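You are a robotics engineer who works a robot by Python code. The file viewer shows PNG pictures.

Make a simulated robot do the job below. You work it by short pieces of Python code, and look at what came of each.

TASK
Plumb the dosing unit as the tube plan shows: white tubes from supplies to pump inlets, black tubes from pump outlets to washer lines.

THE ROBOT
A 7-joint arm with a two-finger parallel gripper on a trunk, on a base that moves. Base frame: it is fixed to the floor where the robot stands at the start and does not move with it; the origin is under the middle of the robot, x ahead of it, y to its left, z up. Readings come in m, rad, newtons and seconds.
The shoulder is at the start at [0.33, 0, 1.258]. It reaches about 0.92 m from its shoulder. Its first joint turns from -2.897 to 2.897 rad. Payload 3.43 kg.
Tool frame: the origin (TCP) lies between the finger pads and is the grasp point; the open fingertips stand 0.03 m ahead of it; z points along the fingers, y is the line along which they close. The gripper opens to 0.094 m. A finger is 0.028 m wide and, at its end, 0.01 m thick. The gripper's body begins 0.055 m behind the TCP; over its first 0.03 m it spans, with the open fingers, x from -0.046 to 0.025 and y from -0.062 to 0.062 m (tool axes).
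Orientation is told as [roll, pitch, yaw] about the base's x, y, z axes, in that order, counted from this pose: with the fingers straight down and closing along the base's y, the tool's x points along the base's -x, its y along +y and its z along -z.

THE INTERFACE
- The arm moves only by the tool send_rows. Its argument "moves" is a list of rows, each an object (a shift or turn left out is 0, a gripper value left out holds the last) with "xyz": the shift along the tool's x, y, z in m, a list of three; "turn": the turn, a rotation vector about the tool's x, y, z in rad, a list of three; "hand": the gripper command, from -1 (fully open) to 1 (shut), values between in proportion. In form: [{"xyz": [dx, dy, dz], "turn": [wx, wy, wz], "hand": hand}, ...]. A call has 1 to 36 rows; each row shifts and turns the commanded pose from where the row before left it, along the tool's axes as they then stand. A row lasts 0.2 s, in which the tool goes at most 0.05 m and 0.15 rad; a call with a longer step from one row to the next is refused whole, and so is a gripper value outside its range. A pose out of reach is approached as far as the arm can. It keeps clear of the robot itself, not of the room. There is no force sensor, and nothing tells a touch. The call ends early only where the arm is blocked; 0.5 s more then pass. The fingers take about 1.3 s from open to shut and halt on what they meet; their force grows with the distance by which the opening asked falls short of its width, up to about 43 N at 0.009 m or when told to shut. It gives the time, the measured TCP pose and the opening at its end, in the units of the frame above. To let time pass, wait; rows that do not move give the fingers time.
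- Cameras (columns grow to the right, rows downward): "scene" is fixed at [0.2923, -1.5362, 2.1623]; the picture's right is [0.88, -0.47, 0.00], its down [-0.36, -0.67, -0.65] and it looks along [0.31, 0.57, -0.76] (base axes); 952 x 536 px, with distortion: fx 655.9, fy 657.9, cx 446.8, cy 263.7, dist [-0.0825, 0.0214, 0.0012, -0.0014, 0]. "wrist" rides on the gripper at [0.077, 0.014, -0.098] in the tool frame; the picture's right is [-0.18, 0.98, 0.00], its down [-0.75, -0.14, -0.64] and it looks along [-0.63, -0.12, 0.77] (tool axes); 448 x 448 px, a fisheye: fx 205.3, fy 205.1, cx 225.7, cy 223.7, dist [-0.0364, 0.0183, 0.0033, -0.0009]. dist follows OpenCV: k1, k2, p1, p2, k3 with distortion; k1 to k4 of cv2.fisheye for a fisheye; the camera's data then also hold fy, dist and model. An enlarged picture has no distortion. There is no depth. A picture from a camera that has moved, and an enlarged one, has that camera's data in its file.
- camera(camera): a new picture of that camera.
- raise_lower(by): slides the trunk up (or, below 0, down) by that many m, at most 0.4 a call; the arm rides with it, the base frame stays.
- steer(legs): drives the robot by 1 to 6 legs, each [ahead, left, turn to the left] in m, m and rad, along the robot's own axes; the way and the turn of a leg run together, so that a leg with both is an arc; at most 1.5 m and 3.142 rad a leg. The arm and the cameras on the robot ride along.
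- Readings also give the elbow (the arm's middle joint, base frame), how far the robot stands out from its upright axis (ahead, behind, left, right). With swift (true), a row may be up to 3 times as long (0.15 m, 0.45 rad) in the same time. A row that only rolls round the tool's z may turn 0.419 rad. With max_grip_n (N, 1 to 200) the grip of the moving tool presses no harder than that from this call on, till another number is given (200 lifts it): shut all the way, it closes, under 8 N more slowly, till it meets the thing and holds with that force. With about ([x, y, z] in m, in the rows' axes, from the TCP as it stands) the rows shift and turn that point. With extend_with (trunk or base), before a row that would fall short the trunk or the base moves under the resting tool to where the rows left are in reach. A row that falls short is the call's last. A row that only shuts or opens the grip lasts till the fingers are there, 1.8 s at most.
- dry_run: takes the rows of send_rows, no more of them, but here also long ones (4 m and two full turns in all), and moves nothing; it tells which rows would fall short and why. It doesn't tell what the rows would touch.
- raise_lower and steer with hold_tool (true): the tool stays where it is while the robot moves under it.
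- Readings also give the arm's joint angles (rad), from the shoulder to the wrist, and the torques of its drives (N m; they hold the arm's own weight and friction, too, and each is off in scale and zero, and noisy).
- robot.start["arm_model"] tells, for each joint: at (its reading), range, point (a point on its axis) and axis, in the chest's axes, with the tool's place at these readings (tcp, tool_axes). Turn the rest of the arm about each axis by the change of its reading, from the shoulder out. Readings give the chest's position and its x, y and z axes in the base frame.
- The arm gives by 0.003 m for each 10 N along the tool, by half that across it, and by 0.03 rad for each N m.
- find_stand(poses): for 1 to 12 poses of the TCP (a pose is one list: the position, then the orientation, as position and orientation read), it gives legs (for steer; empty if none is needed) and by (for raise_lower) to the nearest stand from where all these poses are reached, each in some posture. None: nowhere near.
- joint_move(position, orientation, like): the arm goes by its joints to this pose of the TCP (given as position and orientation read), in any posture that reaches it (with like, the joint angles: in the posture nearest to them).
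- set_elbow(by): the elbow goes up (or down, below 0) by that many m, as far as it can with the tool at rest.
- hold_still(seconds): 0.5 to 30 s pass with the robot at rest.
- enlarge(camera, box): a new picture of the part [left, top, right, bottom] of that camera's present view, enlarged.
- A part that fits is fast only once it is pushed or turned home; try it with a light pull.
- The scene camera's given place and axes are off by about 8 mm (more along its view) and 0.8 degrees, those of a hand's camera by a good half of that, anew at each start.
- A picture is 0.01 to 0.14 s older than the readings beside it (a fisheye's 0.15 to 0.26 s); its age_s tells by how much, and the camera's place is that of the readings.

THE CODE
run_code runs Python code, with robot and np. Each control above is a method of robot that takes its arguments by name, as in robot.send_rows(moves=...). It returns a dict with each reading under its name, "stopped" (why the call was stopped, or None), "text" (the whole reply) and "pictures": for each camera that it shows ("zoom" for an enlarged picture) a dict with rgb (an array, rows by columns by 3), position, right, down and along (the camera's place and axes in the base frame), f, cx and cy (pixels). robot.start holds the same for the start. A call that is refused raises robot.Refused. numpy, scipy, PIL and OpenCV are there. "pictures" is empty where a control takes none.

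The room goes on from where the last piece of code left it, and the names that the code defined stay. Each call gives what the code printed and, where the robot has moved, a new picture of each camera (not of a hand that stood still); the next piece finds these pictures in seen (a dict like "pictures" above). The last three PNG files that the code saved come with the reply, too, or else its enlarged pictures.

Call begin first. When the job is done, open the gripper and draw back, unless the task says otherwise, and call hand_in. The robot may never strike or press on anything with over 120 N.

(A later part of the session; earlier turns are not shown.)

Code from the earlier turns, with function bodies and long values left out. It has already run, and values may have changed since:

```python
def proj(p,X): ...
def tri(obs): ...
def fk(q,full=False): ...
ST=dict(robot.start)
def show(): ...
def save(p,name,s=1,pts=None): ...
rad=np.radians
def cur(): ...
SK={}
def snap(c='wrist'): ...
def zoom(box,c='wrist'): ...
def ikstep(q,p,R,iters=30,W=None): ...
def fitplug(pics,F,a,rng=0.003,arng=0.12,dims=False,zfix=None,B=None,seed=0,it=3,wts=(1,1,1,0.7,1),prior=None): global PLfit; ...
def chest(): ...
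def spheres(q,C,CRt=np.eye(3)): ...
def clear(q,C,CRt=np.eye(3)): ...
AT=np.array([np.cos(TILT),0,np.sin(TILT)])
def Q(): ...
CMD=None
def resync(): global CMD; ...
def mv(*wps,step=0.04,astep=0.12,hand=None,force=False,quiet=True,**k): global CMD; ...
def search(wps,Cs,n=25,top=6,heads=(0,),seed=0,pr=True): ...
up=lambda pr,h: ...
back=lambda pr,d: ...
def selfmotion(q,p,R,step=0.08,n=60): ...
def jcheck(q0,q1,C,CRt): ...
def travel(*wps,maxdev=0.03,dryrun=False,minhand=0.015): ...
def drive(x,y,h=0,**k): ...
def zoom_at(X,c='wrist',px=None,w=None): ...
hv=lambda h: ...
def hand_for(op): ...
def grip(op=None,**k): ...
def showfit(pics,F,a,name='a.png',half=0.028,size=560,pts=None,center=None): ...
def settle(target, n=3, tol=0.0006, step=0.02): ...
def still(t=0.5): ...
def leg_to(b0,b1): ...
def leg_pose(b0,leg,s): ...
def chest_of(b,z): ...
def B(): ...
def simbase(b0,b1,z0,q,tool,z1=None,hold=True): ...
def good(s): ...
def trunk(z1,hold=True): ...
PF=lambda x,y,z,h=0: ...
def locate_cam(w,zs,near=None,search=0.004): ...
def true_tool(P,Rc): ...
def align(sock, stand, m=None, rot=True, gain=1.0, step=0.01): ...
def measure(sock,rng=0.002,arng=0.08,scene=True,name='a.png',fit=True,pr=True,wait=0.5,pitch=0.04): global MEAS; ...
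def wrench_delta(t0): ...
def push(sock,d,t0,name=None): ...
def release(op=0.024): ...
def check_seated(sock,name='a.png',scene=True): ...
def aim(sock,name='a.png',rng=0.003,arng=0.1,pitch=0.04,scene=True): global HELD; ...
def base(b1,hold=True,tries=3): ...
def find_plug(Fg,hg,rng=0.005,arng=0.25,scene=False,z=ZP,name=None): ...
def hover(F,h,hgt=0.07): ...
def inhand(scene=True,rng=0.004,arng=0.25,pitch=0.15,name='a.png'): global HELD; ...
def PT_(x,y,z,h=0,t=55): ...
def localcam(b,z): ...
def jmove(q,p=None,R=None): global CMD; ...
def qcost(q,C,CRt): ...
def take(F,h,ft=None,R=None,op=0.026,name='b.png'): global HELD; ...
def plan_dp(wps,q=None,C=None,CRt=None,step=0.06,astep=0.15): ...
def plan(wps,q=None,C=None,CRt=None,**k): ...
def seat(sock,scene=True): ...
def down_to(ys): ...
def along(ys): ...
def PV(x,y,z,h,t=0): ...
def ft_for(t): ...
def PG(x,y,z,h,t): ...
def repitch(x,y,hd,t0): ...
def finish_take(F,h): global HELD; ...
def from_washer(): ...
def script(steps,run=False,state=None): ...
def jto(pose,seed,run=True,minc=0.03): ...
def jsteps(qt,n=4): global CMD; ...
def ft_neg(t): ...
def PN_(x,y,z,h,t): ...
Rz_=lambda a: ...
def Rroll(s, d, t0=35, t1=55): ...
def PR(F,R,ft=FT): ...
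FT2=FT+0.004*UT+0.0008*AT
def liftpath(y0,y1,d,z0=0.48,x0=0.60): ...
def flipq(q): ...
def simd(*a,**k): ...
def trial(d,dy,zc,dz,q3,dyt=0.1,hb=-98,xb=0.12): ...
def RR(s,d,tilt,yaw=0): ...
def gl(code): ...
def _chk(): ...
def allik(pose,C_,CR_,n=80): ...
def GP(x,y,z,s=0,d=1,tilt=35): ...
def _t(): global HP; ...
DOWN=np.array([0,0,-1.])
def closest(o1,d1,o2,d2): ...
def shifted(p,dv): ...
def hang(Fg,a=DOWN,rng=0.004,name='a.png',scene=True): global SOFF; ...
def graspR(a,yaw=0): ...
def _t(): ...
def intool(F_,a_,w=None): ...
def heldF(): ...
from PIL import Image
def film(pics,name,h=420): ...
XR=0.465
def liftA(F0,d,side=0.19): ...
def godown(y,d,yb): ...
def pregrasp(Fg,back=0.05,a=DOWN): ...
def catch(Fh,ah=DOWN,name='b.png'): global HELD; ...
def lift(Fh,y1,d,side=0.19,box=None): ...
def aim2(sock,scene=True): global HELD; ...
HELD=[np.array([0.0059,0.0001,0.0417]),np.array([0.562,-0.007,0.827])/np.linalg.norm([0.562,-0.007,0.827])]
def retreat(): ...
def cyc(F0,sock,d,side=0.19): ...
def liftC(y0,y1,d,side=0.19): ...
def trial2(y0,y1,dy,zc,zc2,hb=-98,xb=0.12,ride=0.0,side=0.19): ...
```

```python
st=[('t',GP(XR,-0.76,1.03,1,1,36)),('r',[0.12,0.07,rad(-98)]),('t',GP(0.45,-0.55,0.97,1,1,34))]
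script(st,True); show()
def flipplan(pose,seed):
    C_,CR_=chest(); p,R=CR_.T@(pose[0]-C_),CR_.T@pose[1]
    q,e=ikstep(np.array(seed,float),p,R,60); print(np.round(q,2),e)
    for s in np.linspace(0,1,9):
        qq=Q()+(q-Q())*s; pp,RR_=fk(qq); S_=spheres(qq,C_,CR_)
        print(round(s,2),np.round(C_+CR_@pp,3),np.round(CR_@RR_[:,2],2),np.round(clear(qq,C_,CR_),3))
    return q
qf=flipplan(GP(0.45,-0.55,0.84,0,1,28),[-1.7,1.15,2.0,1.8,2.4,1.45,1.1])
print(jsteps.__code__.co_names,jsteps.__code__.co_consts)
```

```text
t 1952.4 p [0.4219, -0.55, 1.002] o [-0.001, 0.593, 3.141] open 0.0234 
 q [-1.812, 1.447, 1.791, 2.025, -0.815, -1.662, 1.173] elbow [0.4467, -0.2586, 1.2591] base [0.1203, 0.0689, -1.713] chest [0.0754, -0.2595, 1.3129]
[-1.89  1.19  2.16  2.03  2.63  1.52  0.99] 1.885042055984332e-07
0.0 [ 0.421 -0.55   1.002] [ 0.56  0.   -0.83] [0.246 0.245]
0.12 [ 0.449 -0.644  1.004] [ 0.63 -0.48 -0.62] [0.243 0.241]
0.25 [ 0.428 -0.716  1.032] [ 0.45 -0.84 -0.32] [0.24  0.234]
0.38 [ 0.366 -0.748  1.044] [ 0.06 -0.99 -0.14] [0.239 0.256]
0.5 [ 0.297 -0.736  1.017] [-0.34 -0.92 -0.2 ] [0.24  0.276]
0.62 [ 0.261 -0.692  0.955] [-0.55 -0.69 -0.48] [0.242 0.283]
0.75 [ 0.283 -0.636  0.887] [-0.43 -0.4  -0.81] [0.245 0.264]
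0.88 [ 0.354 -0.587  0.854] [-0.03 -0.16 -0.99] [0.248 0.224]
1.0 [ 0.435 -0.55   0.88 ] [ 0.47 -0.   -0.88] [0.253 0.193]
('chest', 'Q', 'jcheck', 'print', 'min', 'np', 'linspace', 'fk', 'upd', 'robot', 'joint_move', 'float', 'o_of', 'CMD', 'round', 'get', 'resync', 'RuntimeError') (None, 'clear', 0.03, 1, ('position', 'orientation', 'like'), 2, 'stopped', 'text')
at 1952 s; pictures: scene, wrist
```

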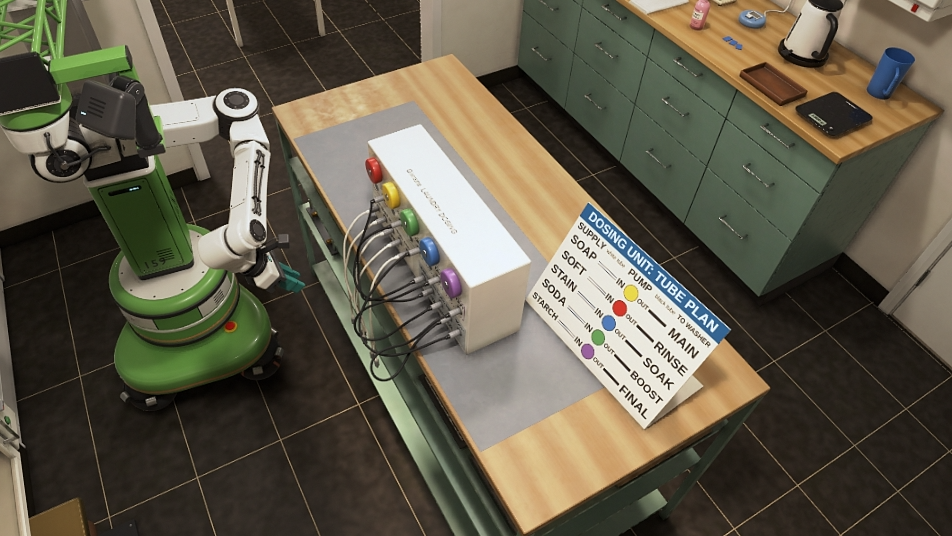

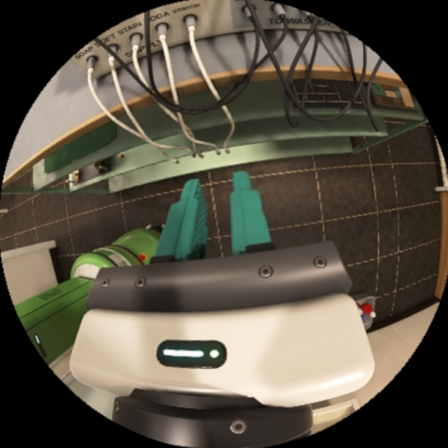

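```python
wT=zoom([85,30,255,180],'wrist'); save(wT,'c.png',2)
jsteps(qf,5); resync(); show()
st=[('Z',1.05),('t',GP(0.52,-0.52,0.525))]
script(st,True); still(0.8); show()
wA=zoom([160,100,370,280],'wrist'); save(wA,'a.png',2)
sA=zoom_at(np.array([0.6,-0.46,0.50]),'scene',w=0.35); save(sA,'b.png',1)
```

```text
clear [0.2392 0.1934] 0.24056752765207617
[-1.83  1.39  1.87  2.03 -0.13 -1.03  1.14] [-1.83  1.39  1.86  2.03 -0.13 -1.03  1.14]
[-1.84  1.34  1.94  2.03  0.56 -0.39  1.1 ] [-1.84  1.34  1.94  2.03  0.55 -0.39  1.11]
[-1.86  1.29  2.01  2.03  1.25  0.25  1.07] [-1.86  1.3   2.02  2.03  1.24  0.24  1.07]
[-1.88  1.24  2.09  2.03  1.94  0.89  1.03] [-1.86  1.27  2.11  2.03  1.93  0.85  1.02]
[-1.89  1.19  2.16  2.03  2.63  1.52  0.99] [-1.87  1.23  2.19  2.04  2.6   1.49  0.95]
t 1960.6 p [0.4346, -0.5499, 0.8795] o [-0.001, -0.488, -0.001] open 0.0234 
 q [-1.871, 1.23, 2.19, 2.035, 2.604, 1.492, 0.951] elbow [0.42, -0.235, 1.1707] base [0.1203, 0.0689, -1.713] chest [0.0756, -0.2589, 1.3131]
t 1966.4 p [0.4988, -0.5216, 0.5631] o [0.001, -0.611, 0.0] open 0.0234 
 q [-1.813, 1.321, 2.419, 1.827, 2.717, 1.248, 0.796] elbow [0.4295, -0.2508, 0.9316] base [0.1203, 0.0689, -1.713] chest [0.075, -0.2588, 1.0493]
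at 1966 s; pictures: scene, wrist, c.png, a.png, b.png
```

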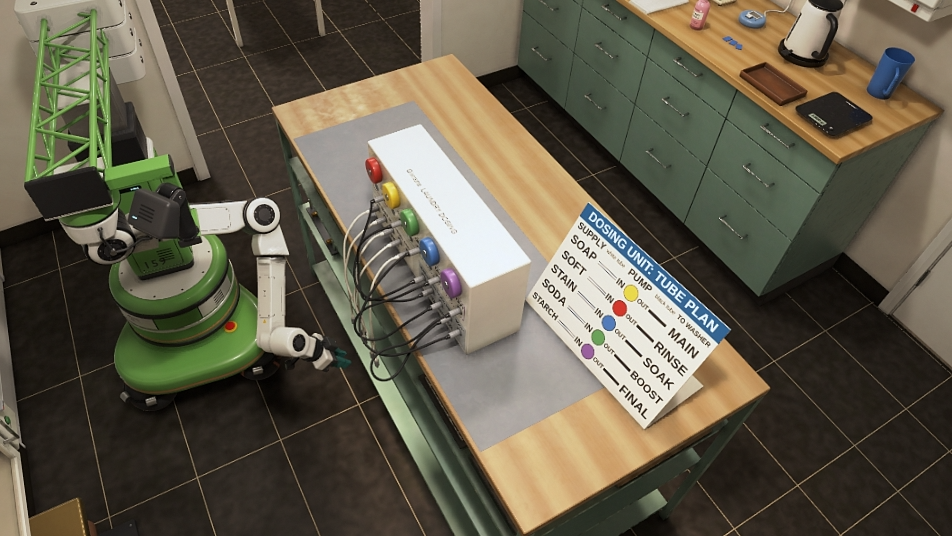

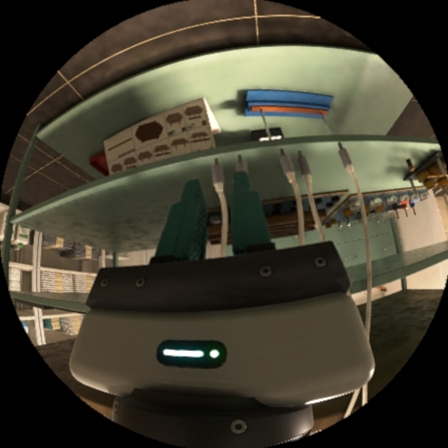

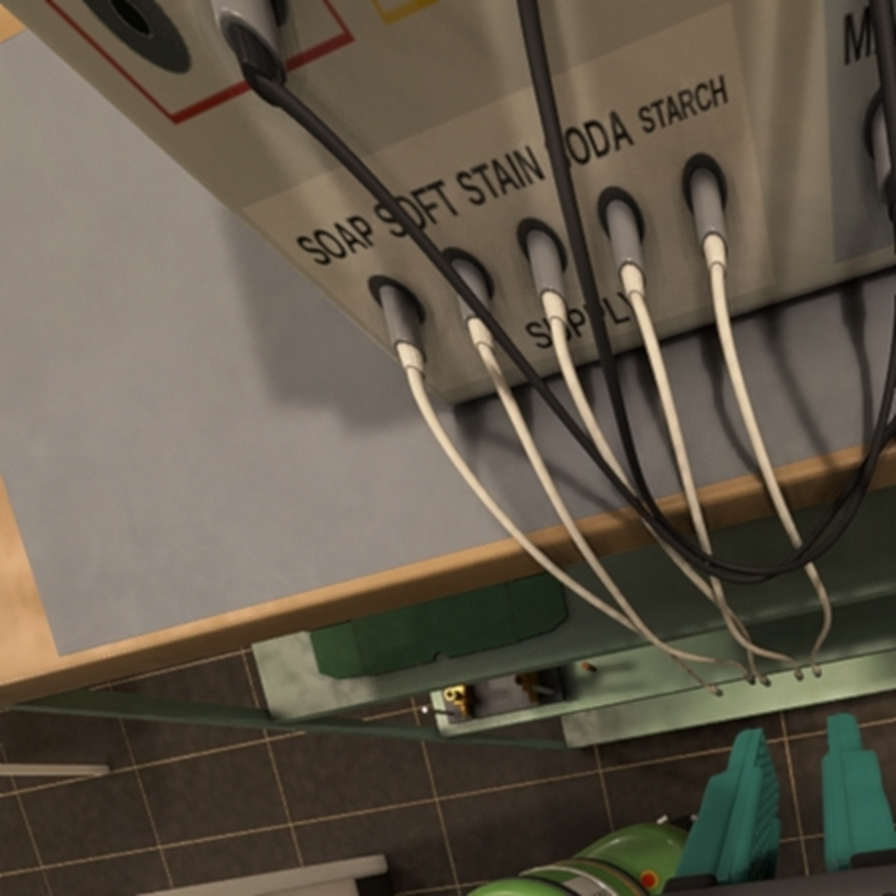

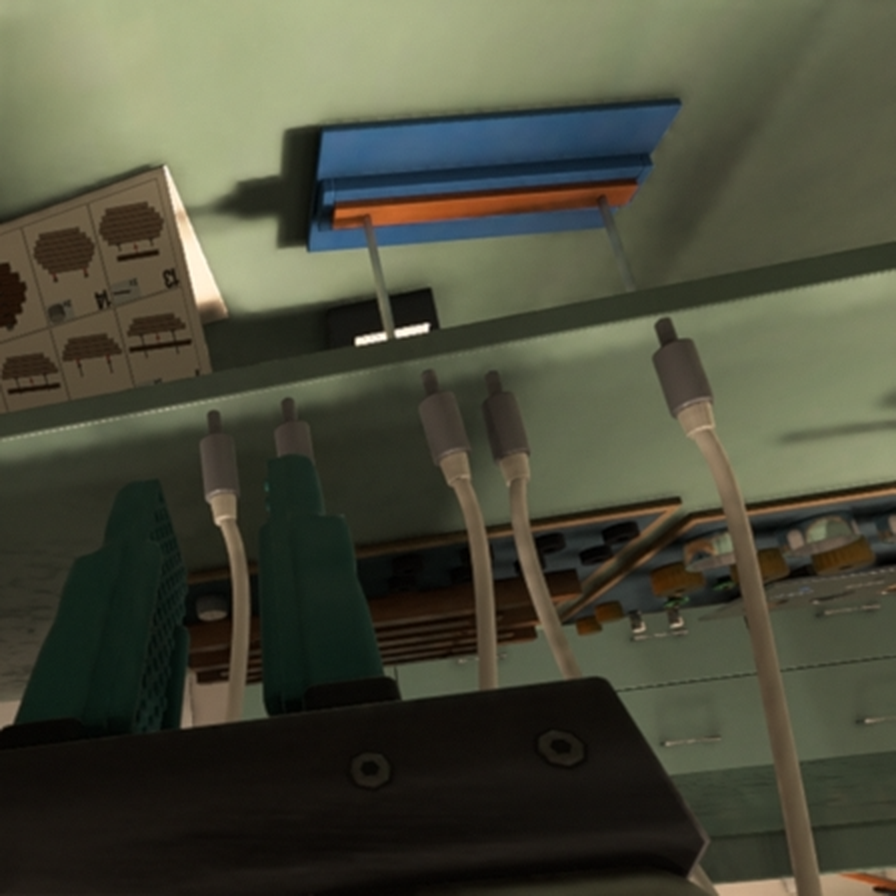

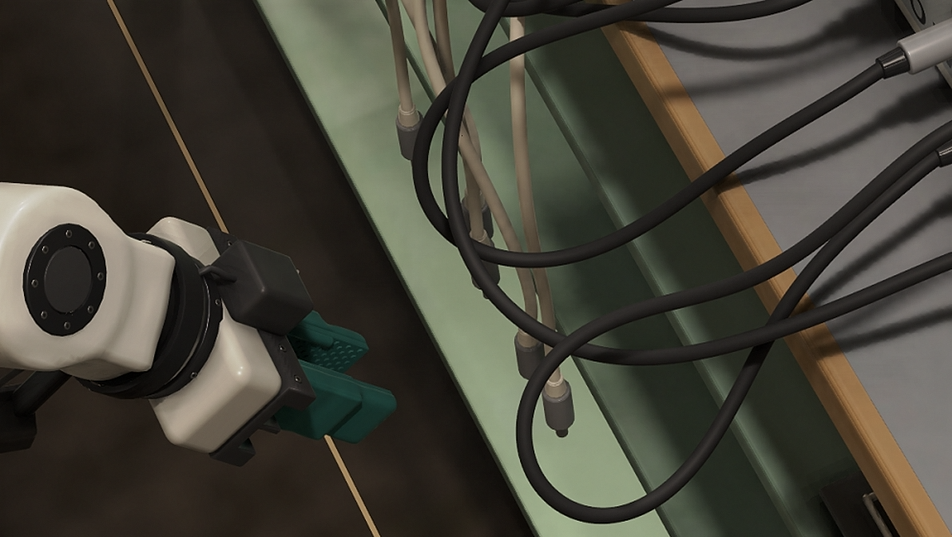

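```python
travel(GP(0.51,-0.42,0.555)); still(0.8); show()
wB=zoom([110,100,320,280],'wrist'); save(wB,'a.png',2)
print(tri([(wA,(219/2,462/2)),(sA,(558,405))]),tri([(wA,(293/2,445/2)),(sA,(530,355))]),tri([(wA,(682/2,373/2)),(sA,(410,135))]))
```

```text
t 1968.4 p [0.4909, -0.4206, 0.592] o [0.001, -0.607, 0.001] open 0.0234 
 q [-2.035, 1.456, 2.557, 2.068, 2.855, 1.229, 0.74] elbow [0.4287, -0.1628, 0.9759] base [0.1203, 0.0689, -1.713] chest [0.075, -0.2588, 1.0494]
(array([ 0.6081, -0.531 ,  0.4701]), [0.0013, 0.0013]) (array([ 0.6077, -0.4998,  0.469 ]), [0.0021, 0.0021]) (array([ 0.6088, -0.3519,  0.4658]), [0.0012, 0.0012])
at 1968 s; pictures: scene, wrist, a.png
```

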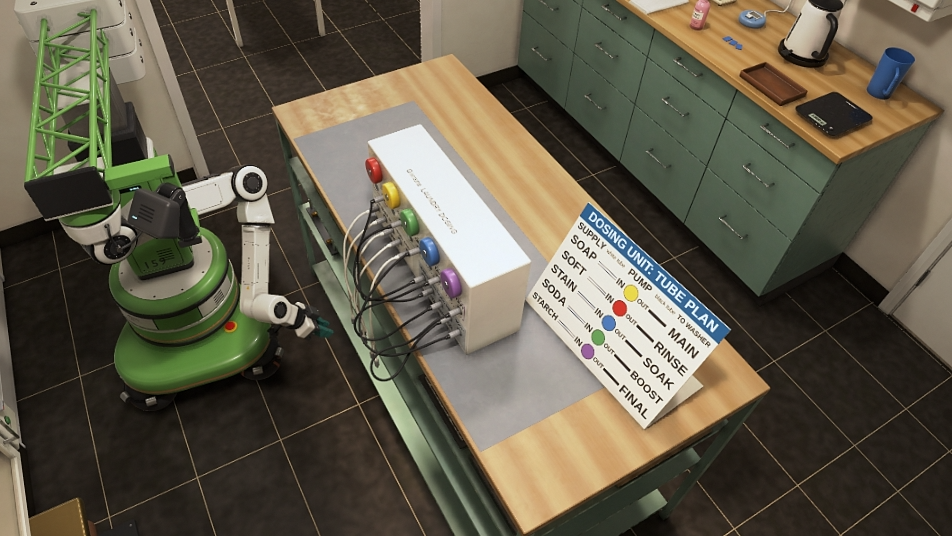

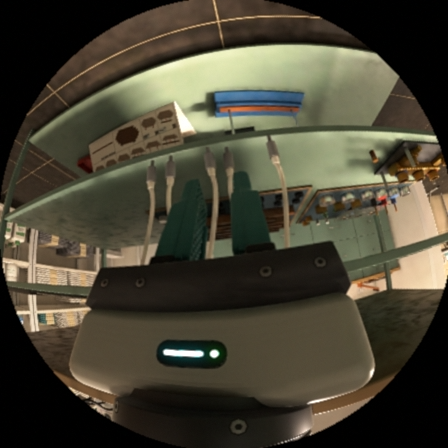

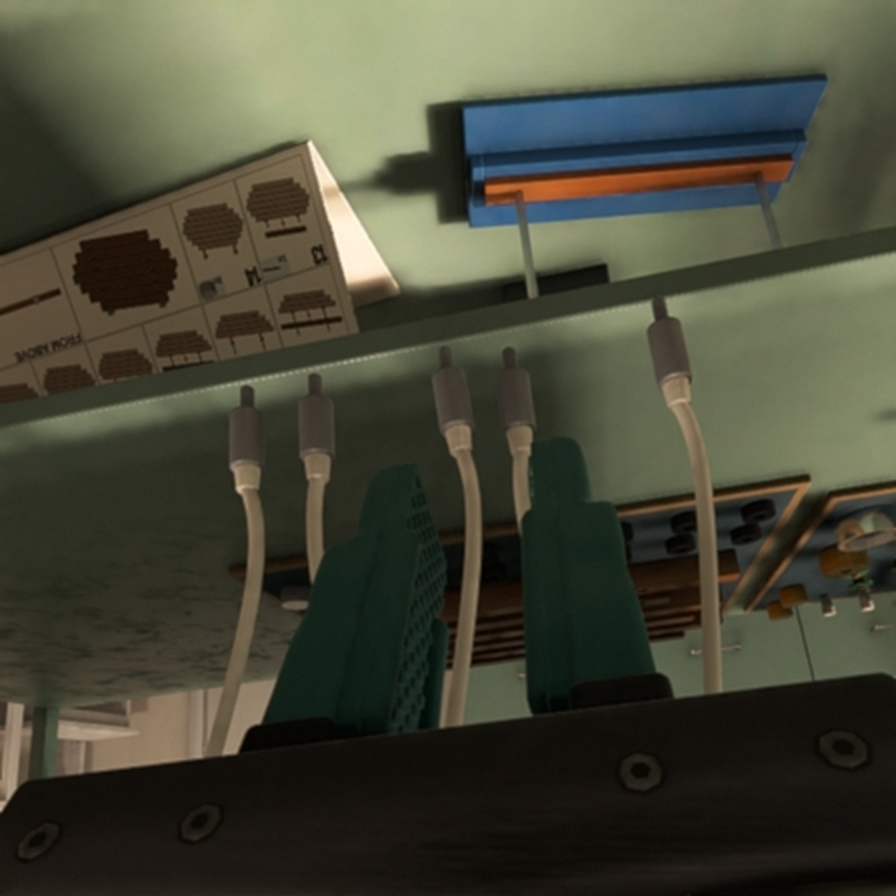

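```python
def _t():
    ua=dict(STARCH=(219,462),SODA=(293,448),STAIN=(444,425),P4=(505,423),P5=(682,373))
    ub=dict(STARCH=(247,436),SODA=(316,423),STAIN=(453,395),P4=(516,396),P5=(669,347))
    for k in ua:
        X,e=tri([(wA,np.array(ua[k])/2),(wB,np.array(ub[k])/2)]); print(k,X,e); HP[k]=X-[0,0,0.013]
_t()
travel(GP(0.53,-0.53,0.52)); show()
Fg=np.array([0.607,-0.533,0.460])
grip(0.023)
Pg=PR(Fg,graspR(DOWN),FT2); travel((Pg[0]-0.05*Pg[1][:,2],Pg[1])); still(0.8); show()
Fh,ah,_=hang(Fg,rng=0.005)
```

```text
STARCH [ 0.6045 -0.5316  0.4708] [0.0003, 0.0003]
SODA [ 0.6061 -0.5015  0.4695] [0.0002, 0.0002]
STAIN [ 0.6056 -0.4424  0.47  ] [0.0014, 0.0014]
P4 [ 0.6142 -0.4174  0.4694] [0.0008, 0.0008]
P5 [ 0.6058 -0.3544  0.4659] [0.001, 0.001]
t 1969.7 p [0.5096, -0.5296, 0.5584] o [-0.001, -0.607, -0.001] open 0.0234 
 q [-1.761, 1.344, 2.436, 1.775, 2.679, 1.194, 0.777] elbow [0.4334, -0.267, 0.9393] base [0.1203, 0.069, -1.713] chest [0.075, -0.2588, 1.0494]
t 1972.3 p [0.5581, -0.5334, 0.5393] o [-0.001, -0.607, -0.001] open 0.0228 
 q [-1.77, 1.279, 2.386, 1.583, 2.669, 1.087, 0.908] elbow [0.4246, -0.2629, 0.9194] base [0.1203, 0.0689, -1.713] chest [0.0762, -0.2603, 1.0502]
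wrist only [ 0.6062 -0.5318  0.4585] 0.66 scene sc 0.59 gap mm [0.1 0.3 0.2] -> F [ 0.6075 -0.5319  0.4576] a [-0.012 -0.001 -1.   ] 0.61
at 1972 s; pictures: scene, wrist, a.png
```

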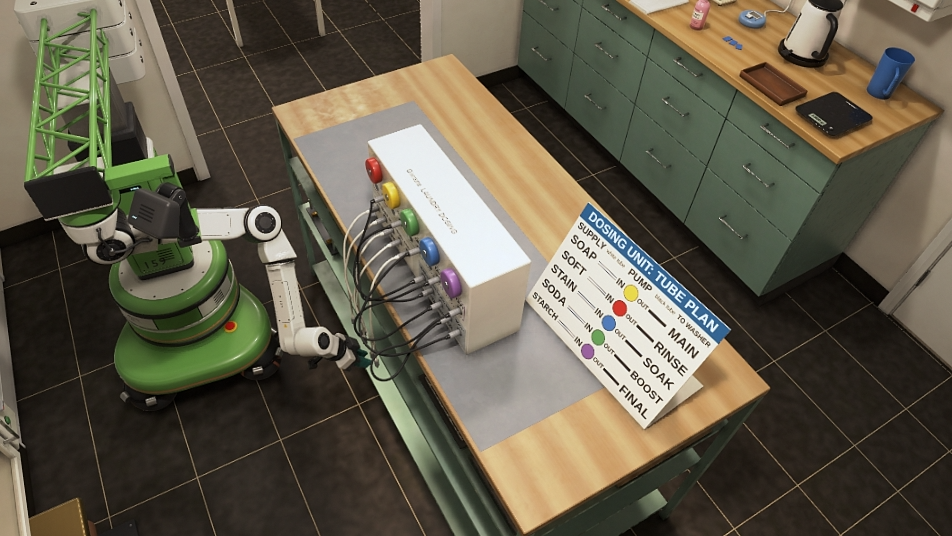

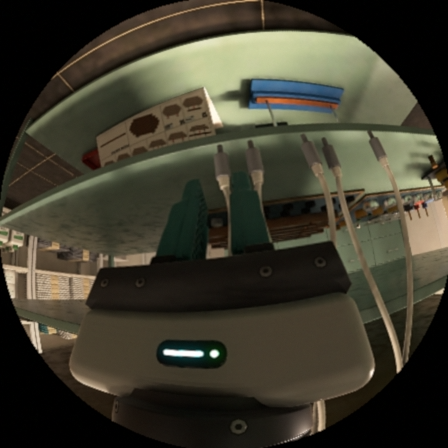

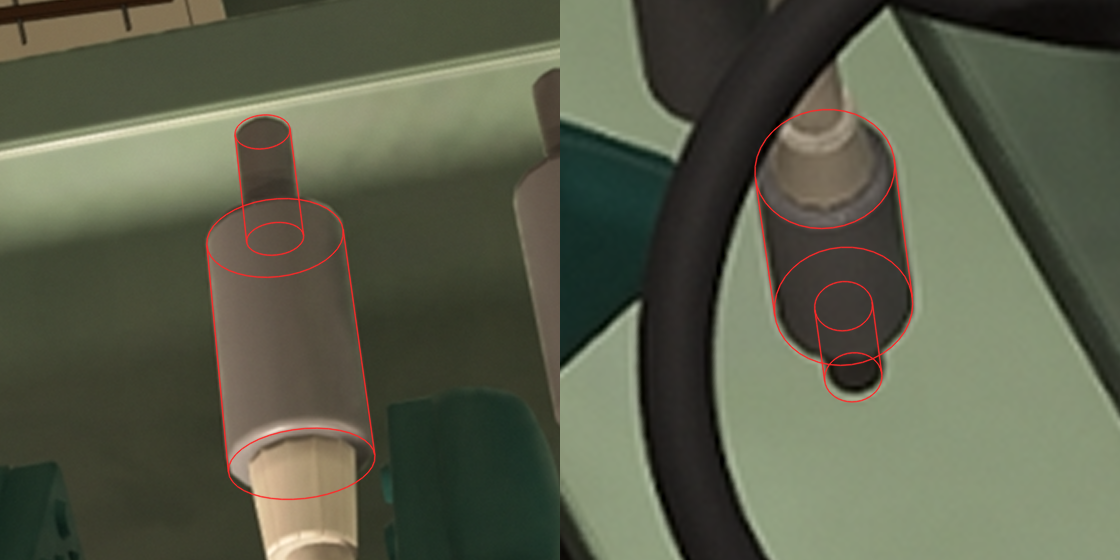

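```python
HP['STARCH']=Fh.copy()
Fg=np.array([0.608,-0.5017,0.4565])
Pg=PR(Fg,graspR(DOWN),FT2); mv((Pg[0]-0.05*Pg[1][:,2],Pg[1]),step=0.02); still(0.8); show()
Fh,ah,_=hang(Fg,rng=0.003)
def cyc(F0,sock,d,side=0.19):
    y1=SK[sock][1]; WC=liftC(F0[1],y1,d,side)
    return [('m',GP(*F0)),('t',*liftA(F0,d,side)),('Z',1.30 if d>0 else 1.33),('t',WC[0]),('t',WC[1]),('t',*WC[2:]),('m',GP(0.726,y1,0.9965,1,1,55))]
_=script(cyc(Fh,'green_in',-1,0.17))
```

```text
t 1973.9 p [0.56, -0.5031, 0.5361] o [-0.001, -0.607, -0.001] open 0.0228 
 q [-1.84, 1.288, 2.426, 1.623, 2.719, 1.068, 0.894] elbow [0.4253, -0.2403, 0.9213] base [0.1203, 0.0689, -1.713] chest [0.0762, -0.2603, 1.0502]
wrist only [ 0.6086 -0.5012  0.4605] 0.63 scene sc 0.41 gap mm [1.7 3.1 2.2] -> F [ 0.6078 -0.5012  0.4611] a [-0.019 -0.001 -1.   ] 0.48
m  {'ok': np.True_, 'margin': 0.131, 'arm': 0.081, 'hand': 0.027, 'jump': 0.11, 'q': array([-1.79,  1.22,  2.43,  1.41,  2.71,  0.94,  0.93])}
t  {'ok': True, 'margin': 0.103, 'arm': 0.081, 'hand': 0.027, 'jump': 0, 'q': array([-1.57,  1.31,  1.99,  1.81,  2.36,  1.51, -0.59])}
Z  {'ok': True, 'margin': 0.499, 'arm': 0.156, 'hand': 0.148, 'jump': 0.0, 'bx': (np.float64(0.12), np.float64(0.12)), 'q': array([-1.57,  1.31,  1.99,  1.81,  2.36,  1.51, -0.59])}
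t  {'ok': True, 'margin': 0.441, 'arm': 0.239, 'hand': 0.222, 'jump': 0, 'q': array([-1.53,  1.34,  2.06,  1.81,  2.42,  1.51, -1.46])}
t  {'ok': True, 'margin': 0.355, 'arm': 0.24, 'hand': 0.225, 'jump': 0, 'q': array([-1.61,  1.42,  2.01,  1.99,  2.43,  1.65, -2.25])}
t  {'ok': True, 'margin': 0.192, 'arm': 0.229, 'hand': 0.167, 'jump': 0, 'q': array([-1.78,  1.62,  2.23,  2.01,  2.67,  1.52, -2.31])}
m  {'ok': np.True_, 'margin': 0.179, 'arm': 0.1, 'hand': 0.041, 'jump': 0.1, 'q': array([-1.75,  1.56,  2.27,  1.57,  2.67,  1.17, -2.16])}
at 1974 s; pictures: scene, wrist, a.png
```

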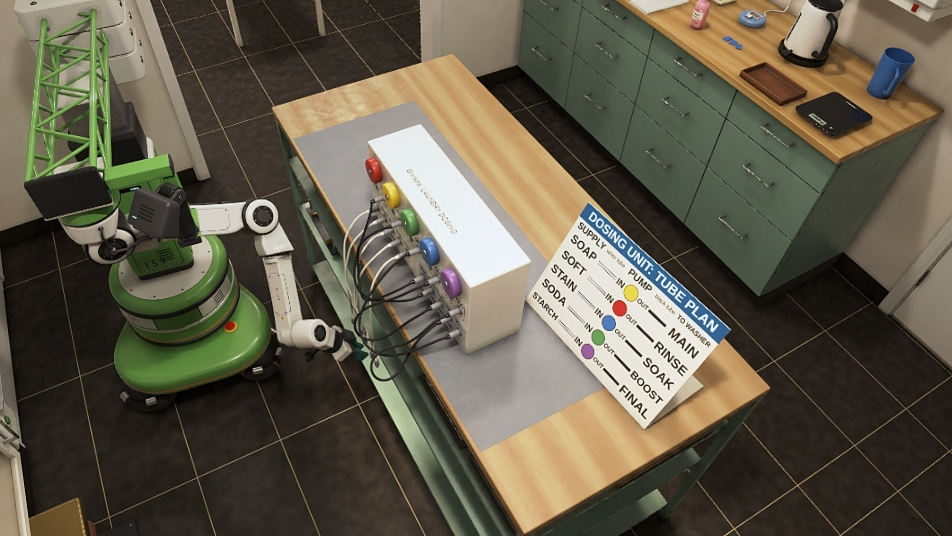

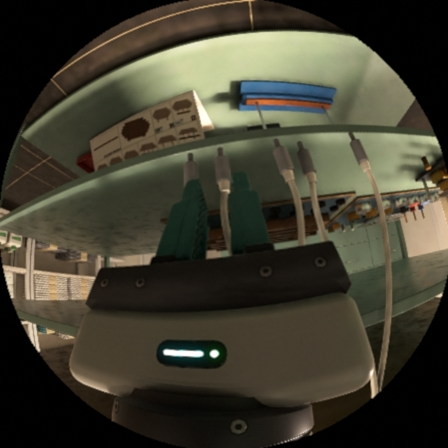

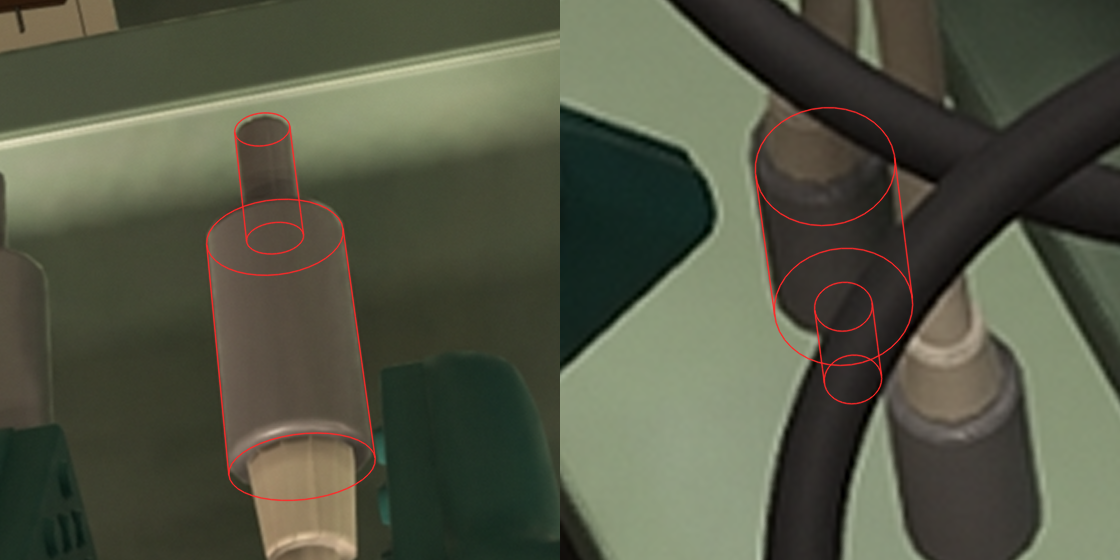

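```python
def catch(Fh,ah=DOWN,off=0.0,xk=None,close=True):
    global HELD
    xk=Fh[0] if xk is None else xk
    P=PR(Fh+[0,off,0],graspR(ah),FT2)
    mv(P,step=0.01); settle(P); still(0.5)
    want=FT2+0.0007*AT
    for it in range(3):
        p_,R_=cur(); Fg=p_+R_@want if it else Fh
        w=zoom_at(Fg-0.008*ah,'wrist',px=76)
        F2,a2,sc=fitplug([w],Fg,ah,rng=0.004,arng=0.04)
        o=np.array(w['position']); F2=o+(F2-o)*(xk-o[0])/(F2[0]-o[0])
        ws=snap(); ft,at=intool(F2,a2,ws); e=ft-want
        print('in tool',np.round(ft*1e3,1),np.round(at,3),round(sc,2),'world',np.round(F2,4))
        if sc<0.4 or np.abs(e).max()>0.008: showfit([w],F2,a2,'b.png'); raise RuntimeError('doubt')
        if abs(e[0])<0.001 and abs(e[2])<0.0013 and abs(e[1]+off)<0.002: break
        if it==2: break
        e[1]+=off
        mv((CMD[0]+CMD[1]@e,CMD[1]),step=0.005); still(0.6)
    showfit([w],F2,a2,'b.png')
    if not close: return
    grip(None); still(0.5); print('opening',ST['opening'])
    if not 0.011<ST['opening']<0.0135: raise RuntimeError('bad grip')
    HELD=[want.copy(),AT.copy()]
catch(np.array([0.608,-0.5012,0.4595]),off=0.001,close=False); show()
```

```text
in tool [ 6.9 -2.7 41.4] [0.586 0.007 0.81 ] 0.55 world [ 0.608  -0.5025  0.4599]
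in tool [ 5.1 -1.4 43.9] [0.592 0.006 0.806] 0.57 world [ 0.608 -0.502  0.458]
t 1978.9 p [0.5867, -0.5002, 0.4966] o [-0.002, -0.605, -0.003] open 0.0228 
 q [-1.805, 1.211, 2.429, 1.421, 2.721, 0.949, 0.937] elbow [0.4132, -0.2543, 0.8939] base [0.1203, 0.0689, -1.713] chest [0.0762, -0.2603, 1.0499]
at 1979 s; pictures: scene, wrist, b.png
```

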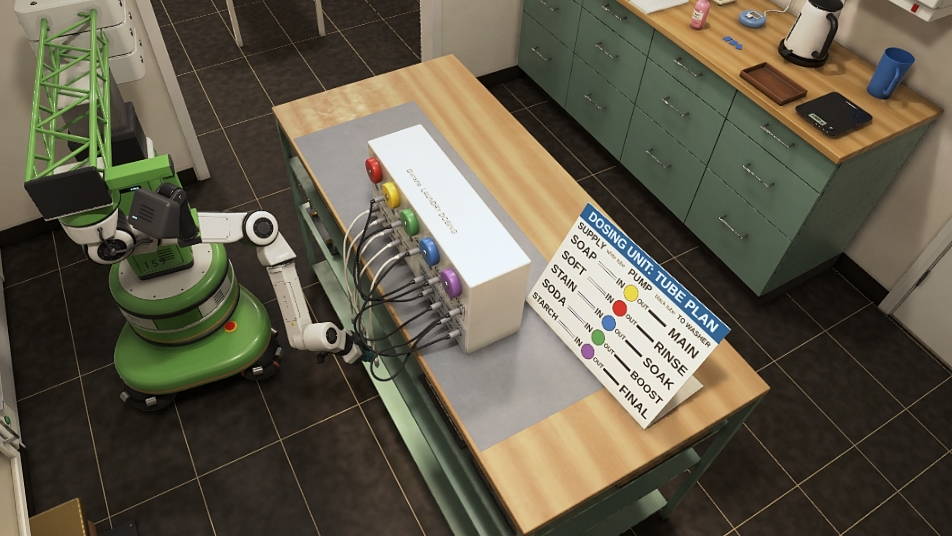

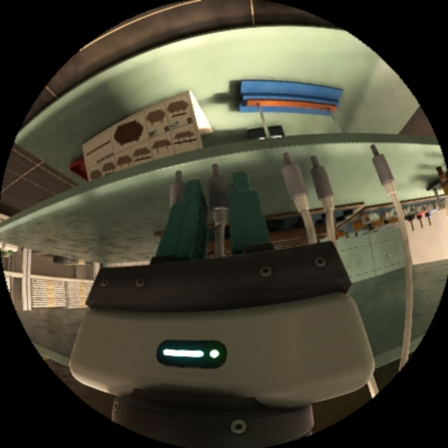

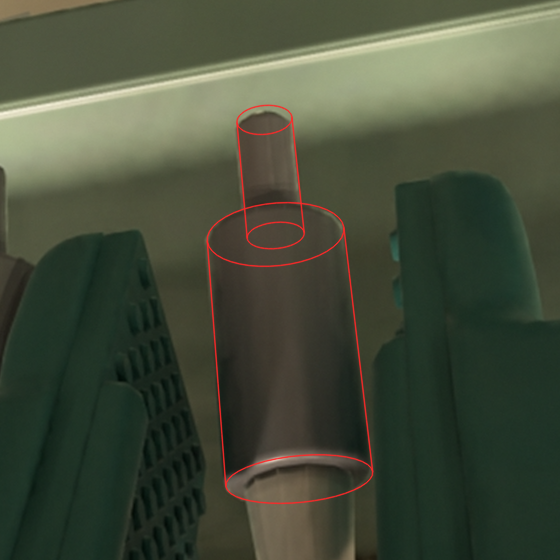

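```python
grip(None); still(0.5); print(ST['opening']); HELD=[FT2+0.0007*AT,AT.copy()]
Fh=np.array([0.608,-0.502,0.459])
def liftC(y0,y1,d,side=0.19):
    ya=y0+d*side; zz=0.91 if d>0 else 0.96
    if d*(y1-ya)>-0.1:
        W=[([XR+0.005,ya,zz],0.75,33),([XR+0.015,ya,0.98],1,38),([0.52,(ya+y1)/2,1.02],1,46),([0.60,y1,1.025],1,55)]
    else:
        W=[([XR+0.005,ya,zz],0.75,33),([XR+0.015,ya-0.03*d,0.98],1,38),([0.51,ya+0.7*(y1-ya),1.03],1,44),([0.60,y1,1.03],1,55)]
    return [PR(F_,RR(s,d,t),FT2) for F_,s,t in W]
ZH={1:1.30,-1:1.385}
def cyc(F0,sock,d,side=0.19):
    y1=SK[sock][1]; WC=liftC(F0[1],y1,d,side)
    return [('m',GP(*F0)),('t',*liftA(F0,d,side)),('Z',ZH[d]),('t',WC[0]),('t',WC[1]),('t',*WC[2:]),('m',GP(0.726,y1,0.9965,1,1,55))]
_=script(cyc(Fh,'green_in',-1,0.17))
def lift(Fh,y1,d,side=0.19,stage=0):
    W=liftA(Fh,d,side); pics=[]
    def pic():
        still(0.5); c=proj(seen['scene'],np.array([0.56,Fh[1]+d*0.07,0.85])); c=np.ravel(c)
        pics.append(zoom([int(c[0]-95),int(c[1]-95),int(c[0]+95),int(c[1]+85)],'scene'))
    try:
        if stage<1:
            mv(W[0],step=0.01); mv(W[1],step=0.015)
            for w_ in W[2:]: travel(w_)
            pic()
        if stage<2: script([('Z',ZH[d])],True); pic()
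        WC=liftC(Fh[1],y1,d,side)
        if stage<3: travel(WC[0]); travel(WC[1]); pic()
        travel(WC[2]); travel(WC[3]); pic()
    finally:
        if pics: film(pics,'a.png')
```

```text
0.011
m  {'ok': np.True_, 'margin': 0.137, 'arm': 0.081, 'hand': 0.027, 'jump': 0.02, 'q': array([-1.79,  1.21,  2.43,  1.4 ,  2.72,  0.95,  0.94])}
t  {'ok': True, 'margin': 0.106, 'arm': 0.081, 'hand': 0.027, 'jump': 0, 'q': array([-1.55,  1.34,  2.02,  1.81,  2.34,  1.48, -0.61])}
Z  {'ok': True, 'margin': 0.52, 'arm': 0.158, 'hand': 0.148, 'jump': 0.0, 'bx': (np.float64(0.12), np.float64(0.12)), 'q': array([-1.55,  1.34,  2.02,  1.81,  2.34,  1.48, -0.61])}
t  {'ok': True, 'margin': 0.428, 'arm': 0.264, 'hand': 0.224, 'jump': 0, 'q': array([-1.53,  1.32,  2.06,  1.8 ,  2.43,  1.51, -1.45])}
t  {'ok': True, 'margin': 0.365, 'arm': 0.265, 'hand': 0.228, 'jump': 0, 'q': array([-1.58,  1.37,  2.12,  1.9 ,  2.5 ,  1.56, -2.3 ])}
t  {'ok': True, 'margin': 0.137, 'arm': 0.229, 'hand': 0.167, 'jump': 0, 'q': array([-1.72,  1.56,  2.34,  1.91,  2.73,  1.47, -2.39])}
m  {'ok': np.True_, 'margin': 0.132, 'arm': 0.1, 'hand': 0.041, 'jump': 0.11, 'q': array([-1.68,  1.5 ,  2.38,  1.45,  2.71,  1.1 , -2.26])}
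at 1980 s; pictures: scene, wrist
```

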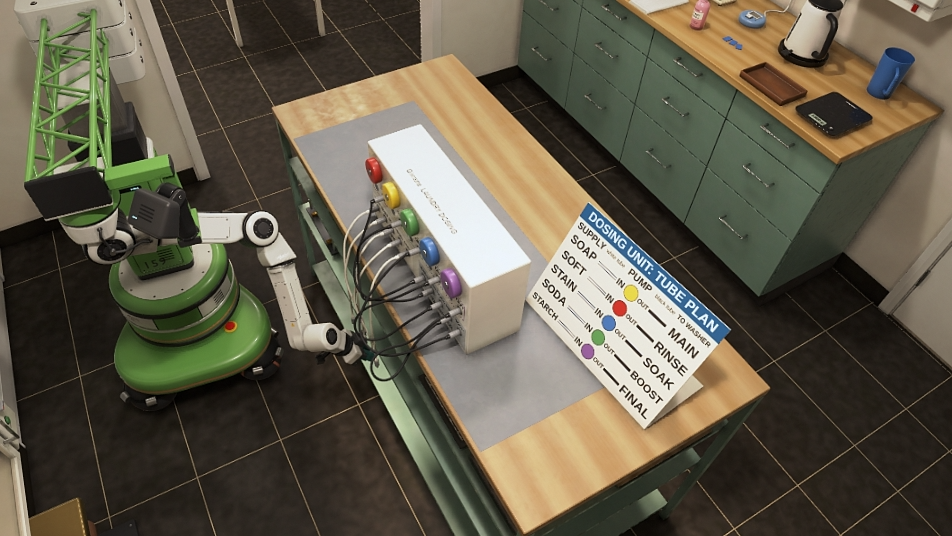

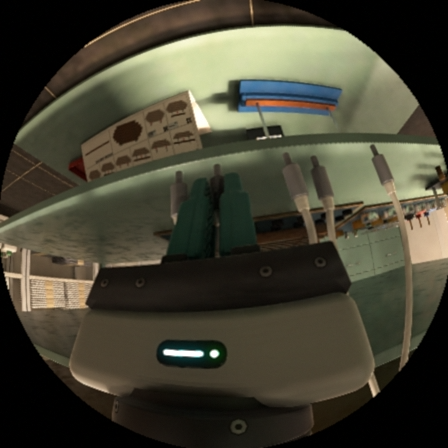

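```python
still(0.7); print(ST['opening'])
F_,a_=heldF()
w=zoom_at(F_,'wrist',px=76); showfit([w],F_,a_,'b.png')
im=np.array(Image.open('b.png').convert('RGB')).astype(float); Image.fromarray((255*(im/255)**0.55).astype('uint8')).save('b.png')
c_=cyc(Fh,'green_in',-1,0.17)
_=script(c_[:5]+[('b',[0.12,0.17,rad(-98)])]+c_[5:])
_=script(c_[:5]+[('b',[0.15,0.17,rad(-108)])]+c_[5:])
```

```text
0.011
m  {'ok': np.True_, 'margin': 0.137, 'arm': 0.081, 'hand': 0.027, 'jump': 0.02, 'q': array([-1.79,  1.21,  2.43,  1.4 ,  2.72,  0.95,  0.94])}
t  {'ok': True, 'margin': 0.106, 'arm': 0.081, 'hand': 0.027, 'jump': 0, 'q': array([-1.55,  1.34,  2.02,  1.81,  2.34,  1.48, -0.61])}
Z  {'ok': True, 'margin': 0.52, 'arm': 0.158, 'hand': 0.148, 'jump': 0.0, 'bx': (np.float64(0.12), np.float64(0.12)), 'q': array([-1.55,  1.34,  2.02,  1.81,  2.34,  1.48, -0.61])}
t  {'ok': True, 'margin': 0.428, 'arm': 0.264, 'hand': 0.224, 'jump': 0, 'q': array([-1.53,  1.32,  2.06,  1.8 ,  2.43,  1.51, -1.45])}
t  {'ok': True, 'margin': 0.365, 'arm': 0.265, 'hand': 0.228, 'jump': 0, 'q': array([-1.58,  1.37,  2.12,  1.9 ,  2.5 ,  1.56, -2.3 ])}
b  {'ok': np.True_, 'margin': 0.365, 'arm': 0.268, 'hand': 0.228, 'jump': 0.12, 'bx': (np.float64(0.12), np.float64(0.12)), 'q': array([-1.31,  1.35,  2.02,  1.57,  2.39,  1.5 , -2.22])}
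t  {'ok': True, 'margin': 0.213, 'arm': 0.229, 'hand': 0.167, 'jump': 0, 'q': array([-1.52,  1.44,  2.18,  1.64,  2.65,  1.49, -2.25])}
m  {'ok': np.True_, 'margin': 0.211, 'arm': 0.1, 'hand': 0.041, 'jump': 0.13, 'q': array([-1.45,  1.37,  2.22,  1.13,  2.61,  1.1 , -2.09])}
m  {'ok': np.True_, 'margin': 0.137, 'arm': 0.081, 'hand': 0.027, 'jump': 0.02, 'q': array([-1.79,  1.21,  2.43,  1.4 ,  2.72,  0.95,  0.94])}
t  {'ok': True, 'margin': 0.106, 'arm': 0.081, 'hand': 0.027, 'jump': 0, 'q': array([-1.55,  1.34,  2.02,  1.81,  2.34,  1.48, -0.61])}
Z  {'ok': True, 'margin': 0.52, 'arm': 0.158, 'hand': 0.148, 'jump': 0.0, 'bx': (np.float64(0.12), np.float64(0.12)), 'q': array([-1.55,  1.34,  2.02,  1.81,  2.34,  1.48, -0.61])}
t  {'ok': True, 'margin': 0.428, 'arm': 0.264, 'hand': 0.224, 'jump': 0, 'q': array([-1.53,  1.32,  2.06,  1.8 ,  2.43,  1.51, -1.45])}
t  {'ok': True, 'margin': 0.365, 'arm': 0.265, 'hand': 0.228, 'jump': 0, 'q': array([-1.58,  1.37,  2.12,  1.9 ,  2.5 ,  1.56, -2.3 ])}
b  {'ok': np.True_, 'margin': 0.365, 'arm': 0.268, 'hand': 0.228, 'jump': 0.16, 'bx': (np.float64(0.12), np.float64(0.15)), 'q': array([-1.46,  1.37,  2.03,  1.46,  2.35,  1.43, -2.17])}
t  {'ok': True, 'margin': 0.242, 'arm': 0.229, 'hand': 0.167, 'jump': 0, 'q': array([-1.66,  1.45,  2.19,  1.53,  2.62,  1.41, -2.22])}
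m  {'ok': np.True_, 'margin': 0.242, 'arm': 0.1, 'hand': 0.041, 'jump': 0.16, 'q': array([-1.55,  1.35,  2.23,  0.94,  2.55,  1.  , -2.03])}
at 1981 s; pictures: scene, wrist, b.png
```

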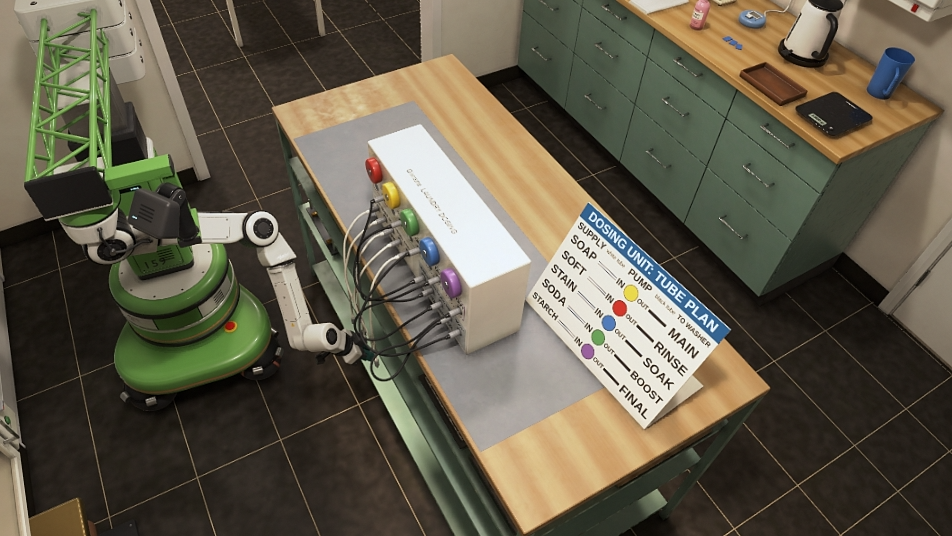

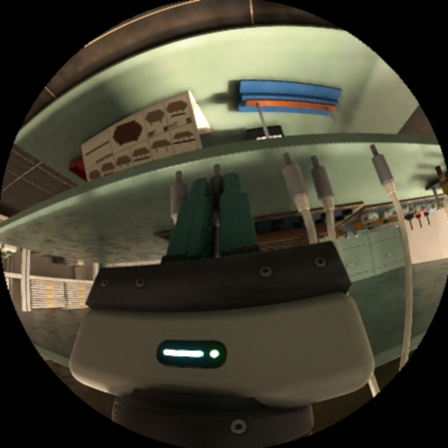

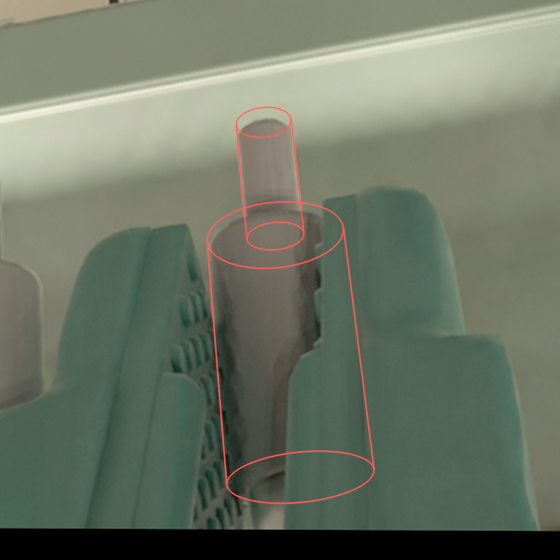

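```python
def lift(Fh,y1,d,side=0.19,stage=0,b2=None):
    W=liftA(Fh,d,side); pics=[]
    def pic():
        still(0.5); c=proj(seen['scene'],np.array([0.56,Fh[1]+d*0.07,0.85])); c=np.ravel(c)
        pics.append(zoom([int(c[0]-95),int(c[1]-95),int(c[0]+95),int(c[1]+85)],'scene'))
    try:
        if stage<1:
            mv(W[0],step=0.01); mv(W[1],step=0.015)
            for w_ in W[2:]: travel(w_)
            pic()
        if stage<2: script([('Z',ZH[d])],True); pic()
        WC=liftC(Fh[1],y1,d,side)
        if stage<3: travel(WC[0]); travel(WC[1]); pic()
        if b2 is not None and stage<4: script([('b',b2)],True)
        travel(WC[2]); travel(WC[3]); pic()
    finally:
        if pics: film(pics,'a.png')
y1=SK['green_in'][1]
lift(Fh,y1,-1,0.17,b2=[0.13,0.17,rad(-101)]); show()
```

```text
t 2001.9 p [0.5621, -0.5614, 1.0499] o [-0.001, 0.96, 3.138] open 0.0121 
 q [-1.567, 1.459, 2.199, 1.628, 2.635, 1.468, -2.258] elbow [0.424, -0.2598, 1.3214] base [0.1305, 0.1719, -1.769] chest [0.0689, -0.1569, 1.3854]
at 2002 s; pictures: scene, wrist, a.png
```

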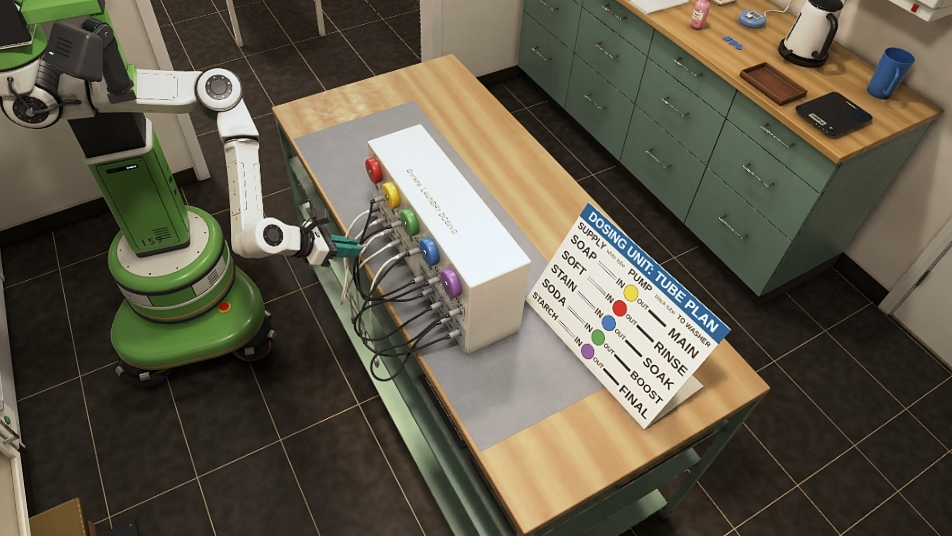

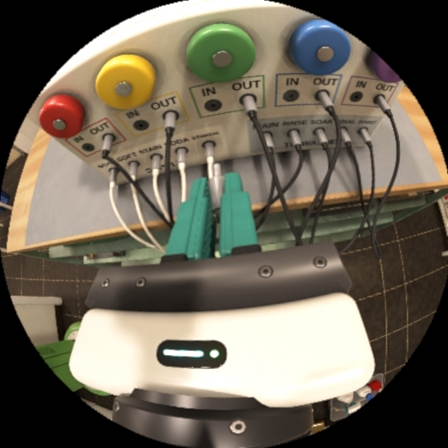

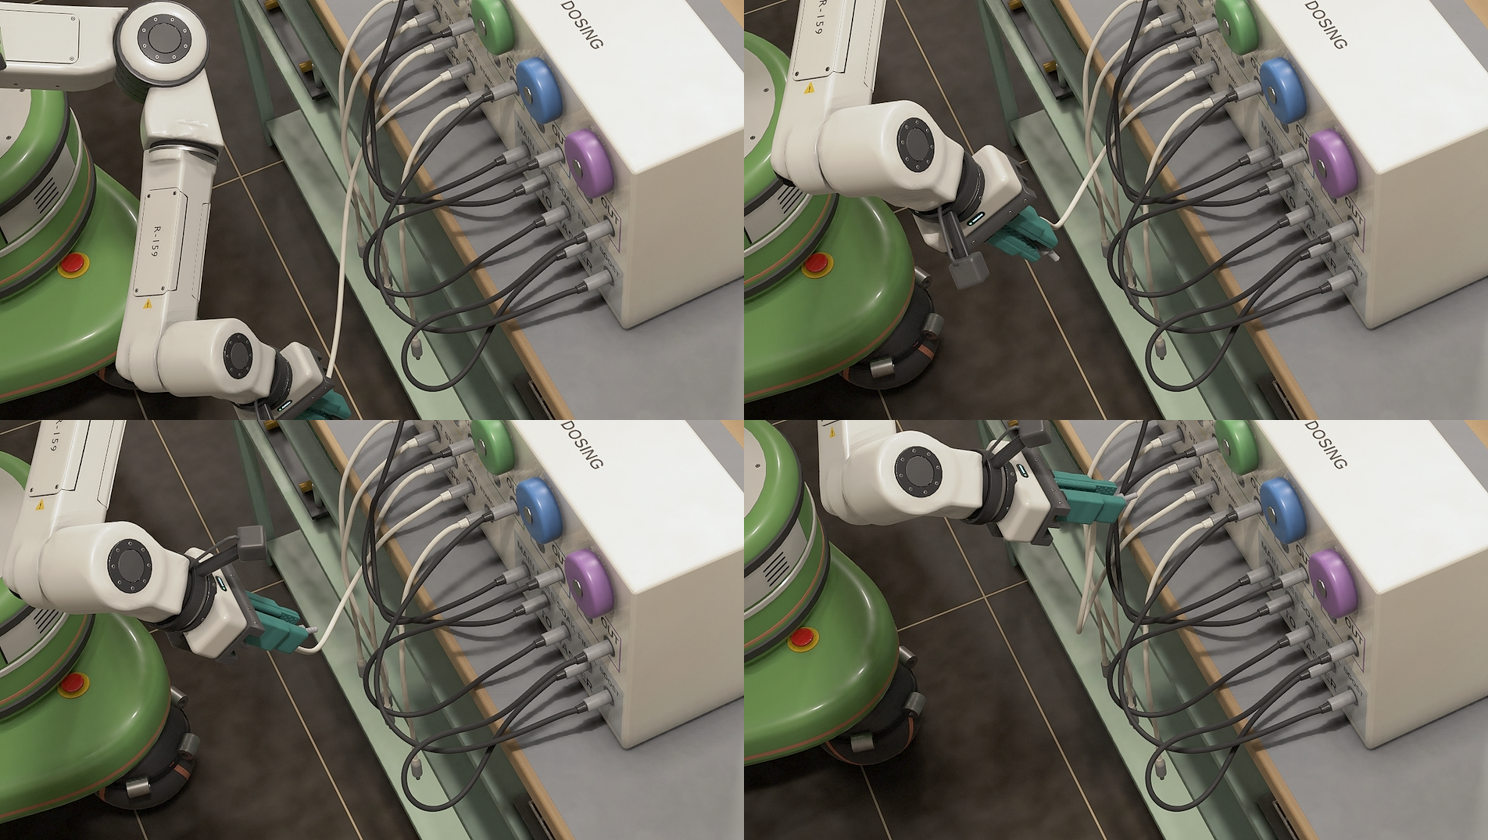

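```python
save(zoom([335,200,415,315],'scene'),'b.png',2)
aim2('green_in'); show()
```

```text
rings 9 0.48 corr [-1.   0.5 -0.1] | tip-sock [-30.99  -0.47   1.1 ] axis [ 1.     0.01  -0.027] sc 0.43 | held [ 5.7 -0.1 41. ] [ 0.553 -0.013  0.833]
rings 9 0.43 corr [-0.7  1.2  0.7] | tip-sock [-17.51   0.23   0.61] axis [ 1.    -0.003  0.001] sc 0.47 | held [ 5.9 -0.  40.8] [ 0.556 -0.007  0.831]
rings 8 0.58 corr [-1.1  0.6  0.1] | tip-sock [-11.45  -0.47  -0.31] axis [ 1.    -0.005  0.015] sc 0.52 | held [ 5.9 -0.1 41.2] [ 0.567 -0.006  0.824]
rings 8 0.56 corr [-0.4 -0.5  0.1] | tip-sock [-6.13  0.52 -0.12] axis [1.    0.006 0.018] sc 0.49 | held [ 5.7 -0.2 41.5] [ 0.576 -0.008  0.817]
HELD [ 5.8 -0.1 41.1] [ 0.562 -0.008  0.827] corner behind front mm 3.3
t 2007.9 p [0.6695, -0.5604, 1.0129] o [-0.004, 0.976, 3.136] open 0.0121 
 q [-1.515, 1.389, 2.246, 1.199, 2.63, 1.147, -2.14] elbow [0.4065, -0.2743, 1.296] base [0.1305, 0.1718, -1.769] chest [0.0693, -0.1576, 1.3832]
at 2008 s; pictures: scene, wrist, b.png, a.png
```

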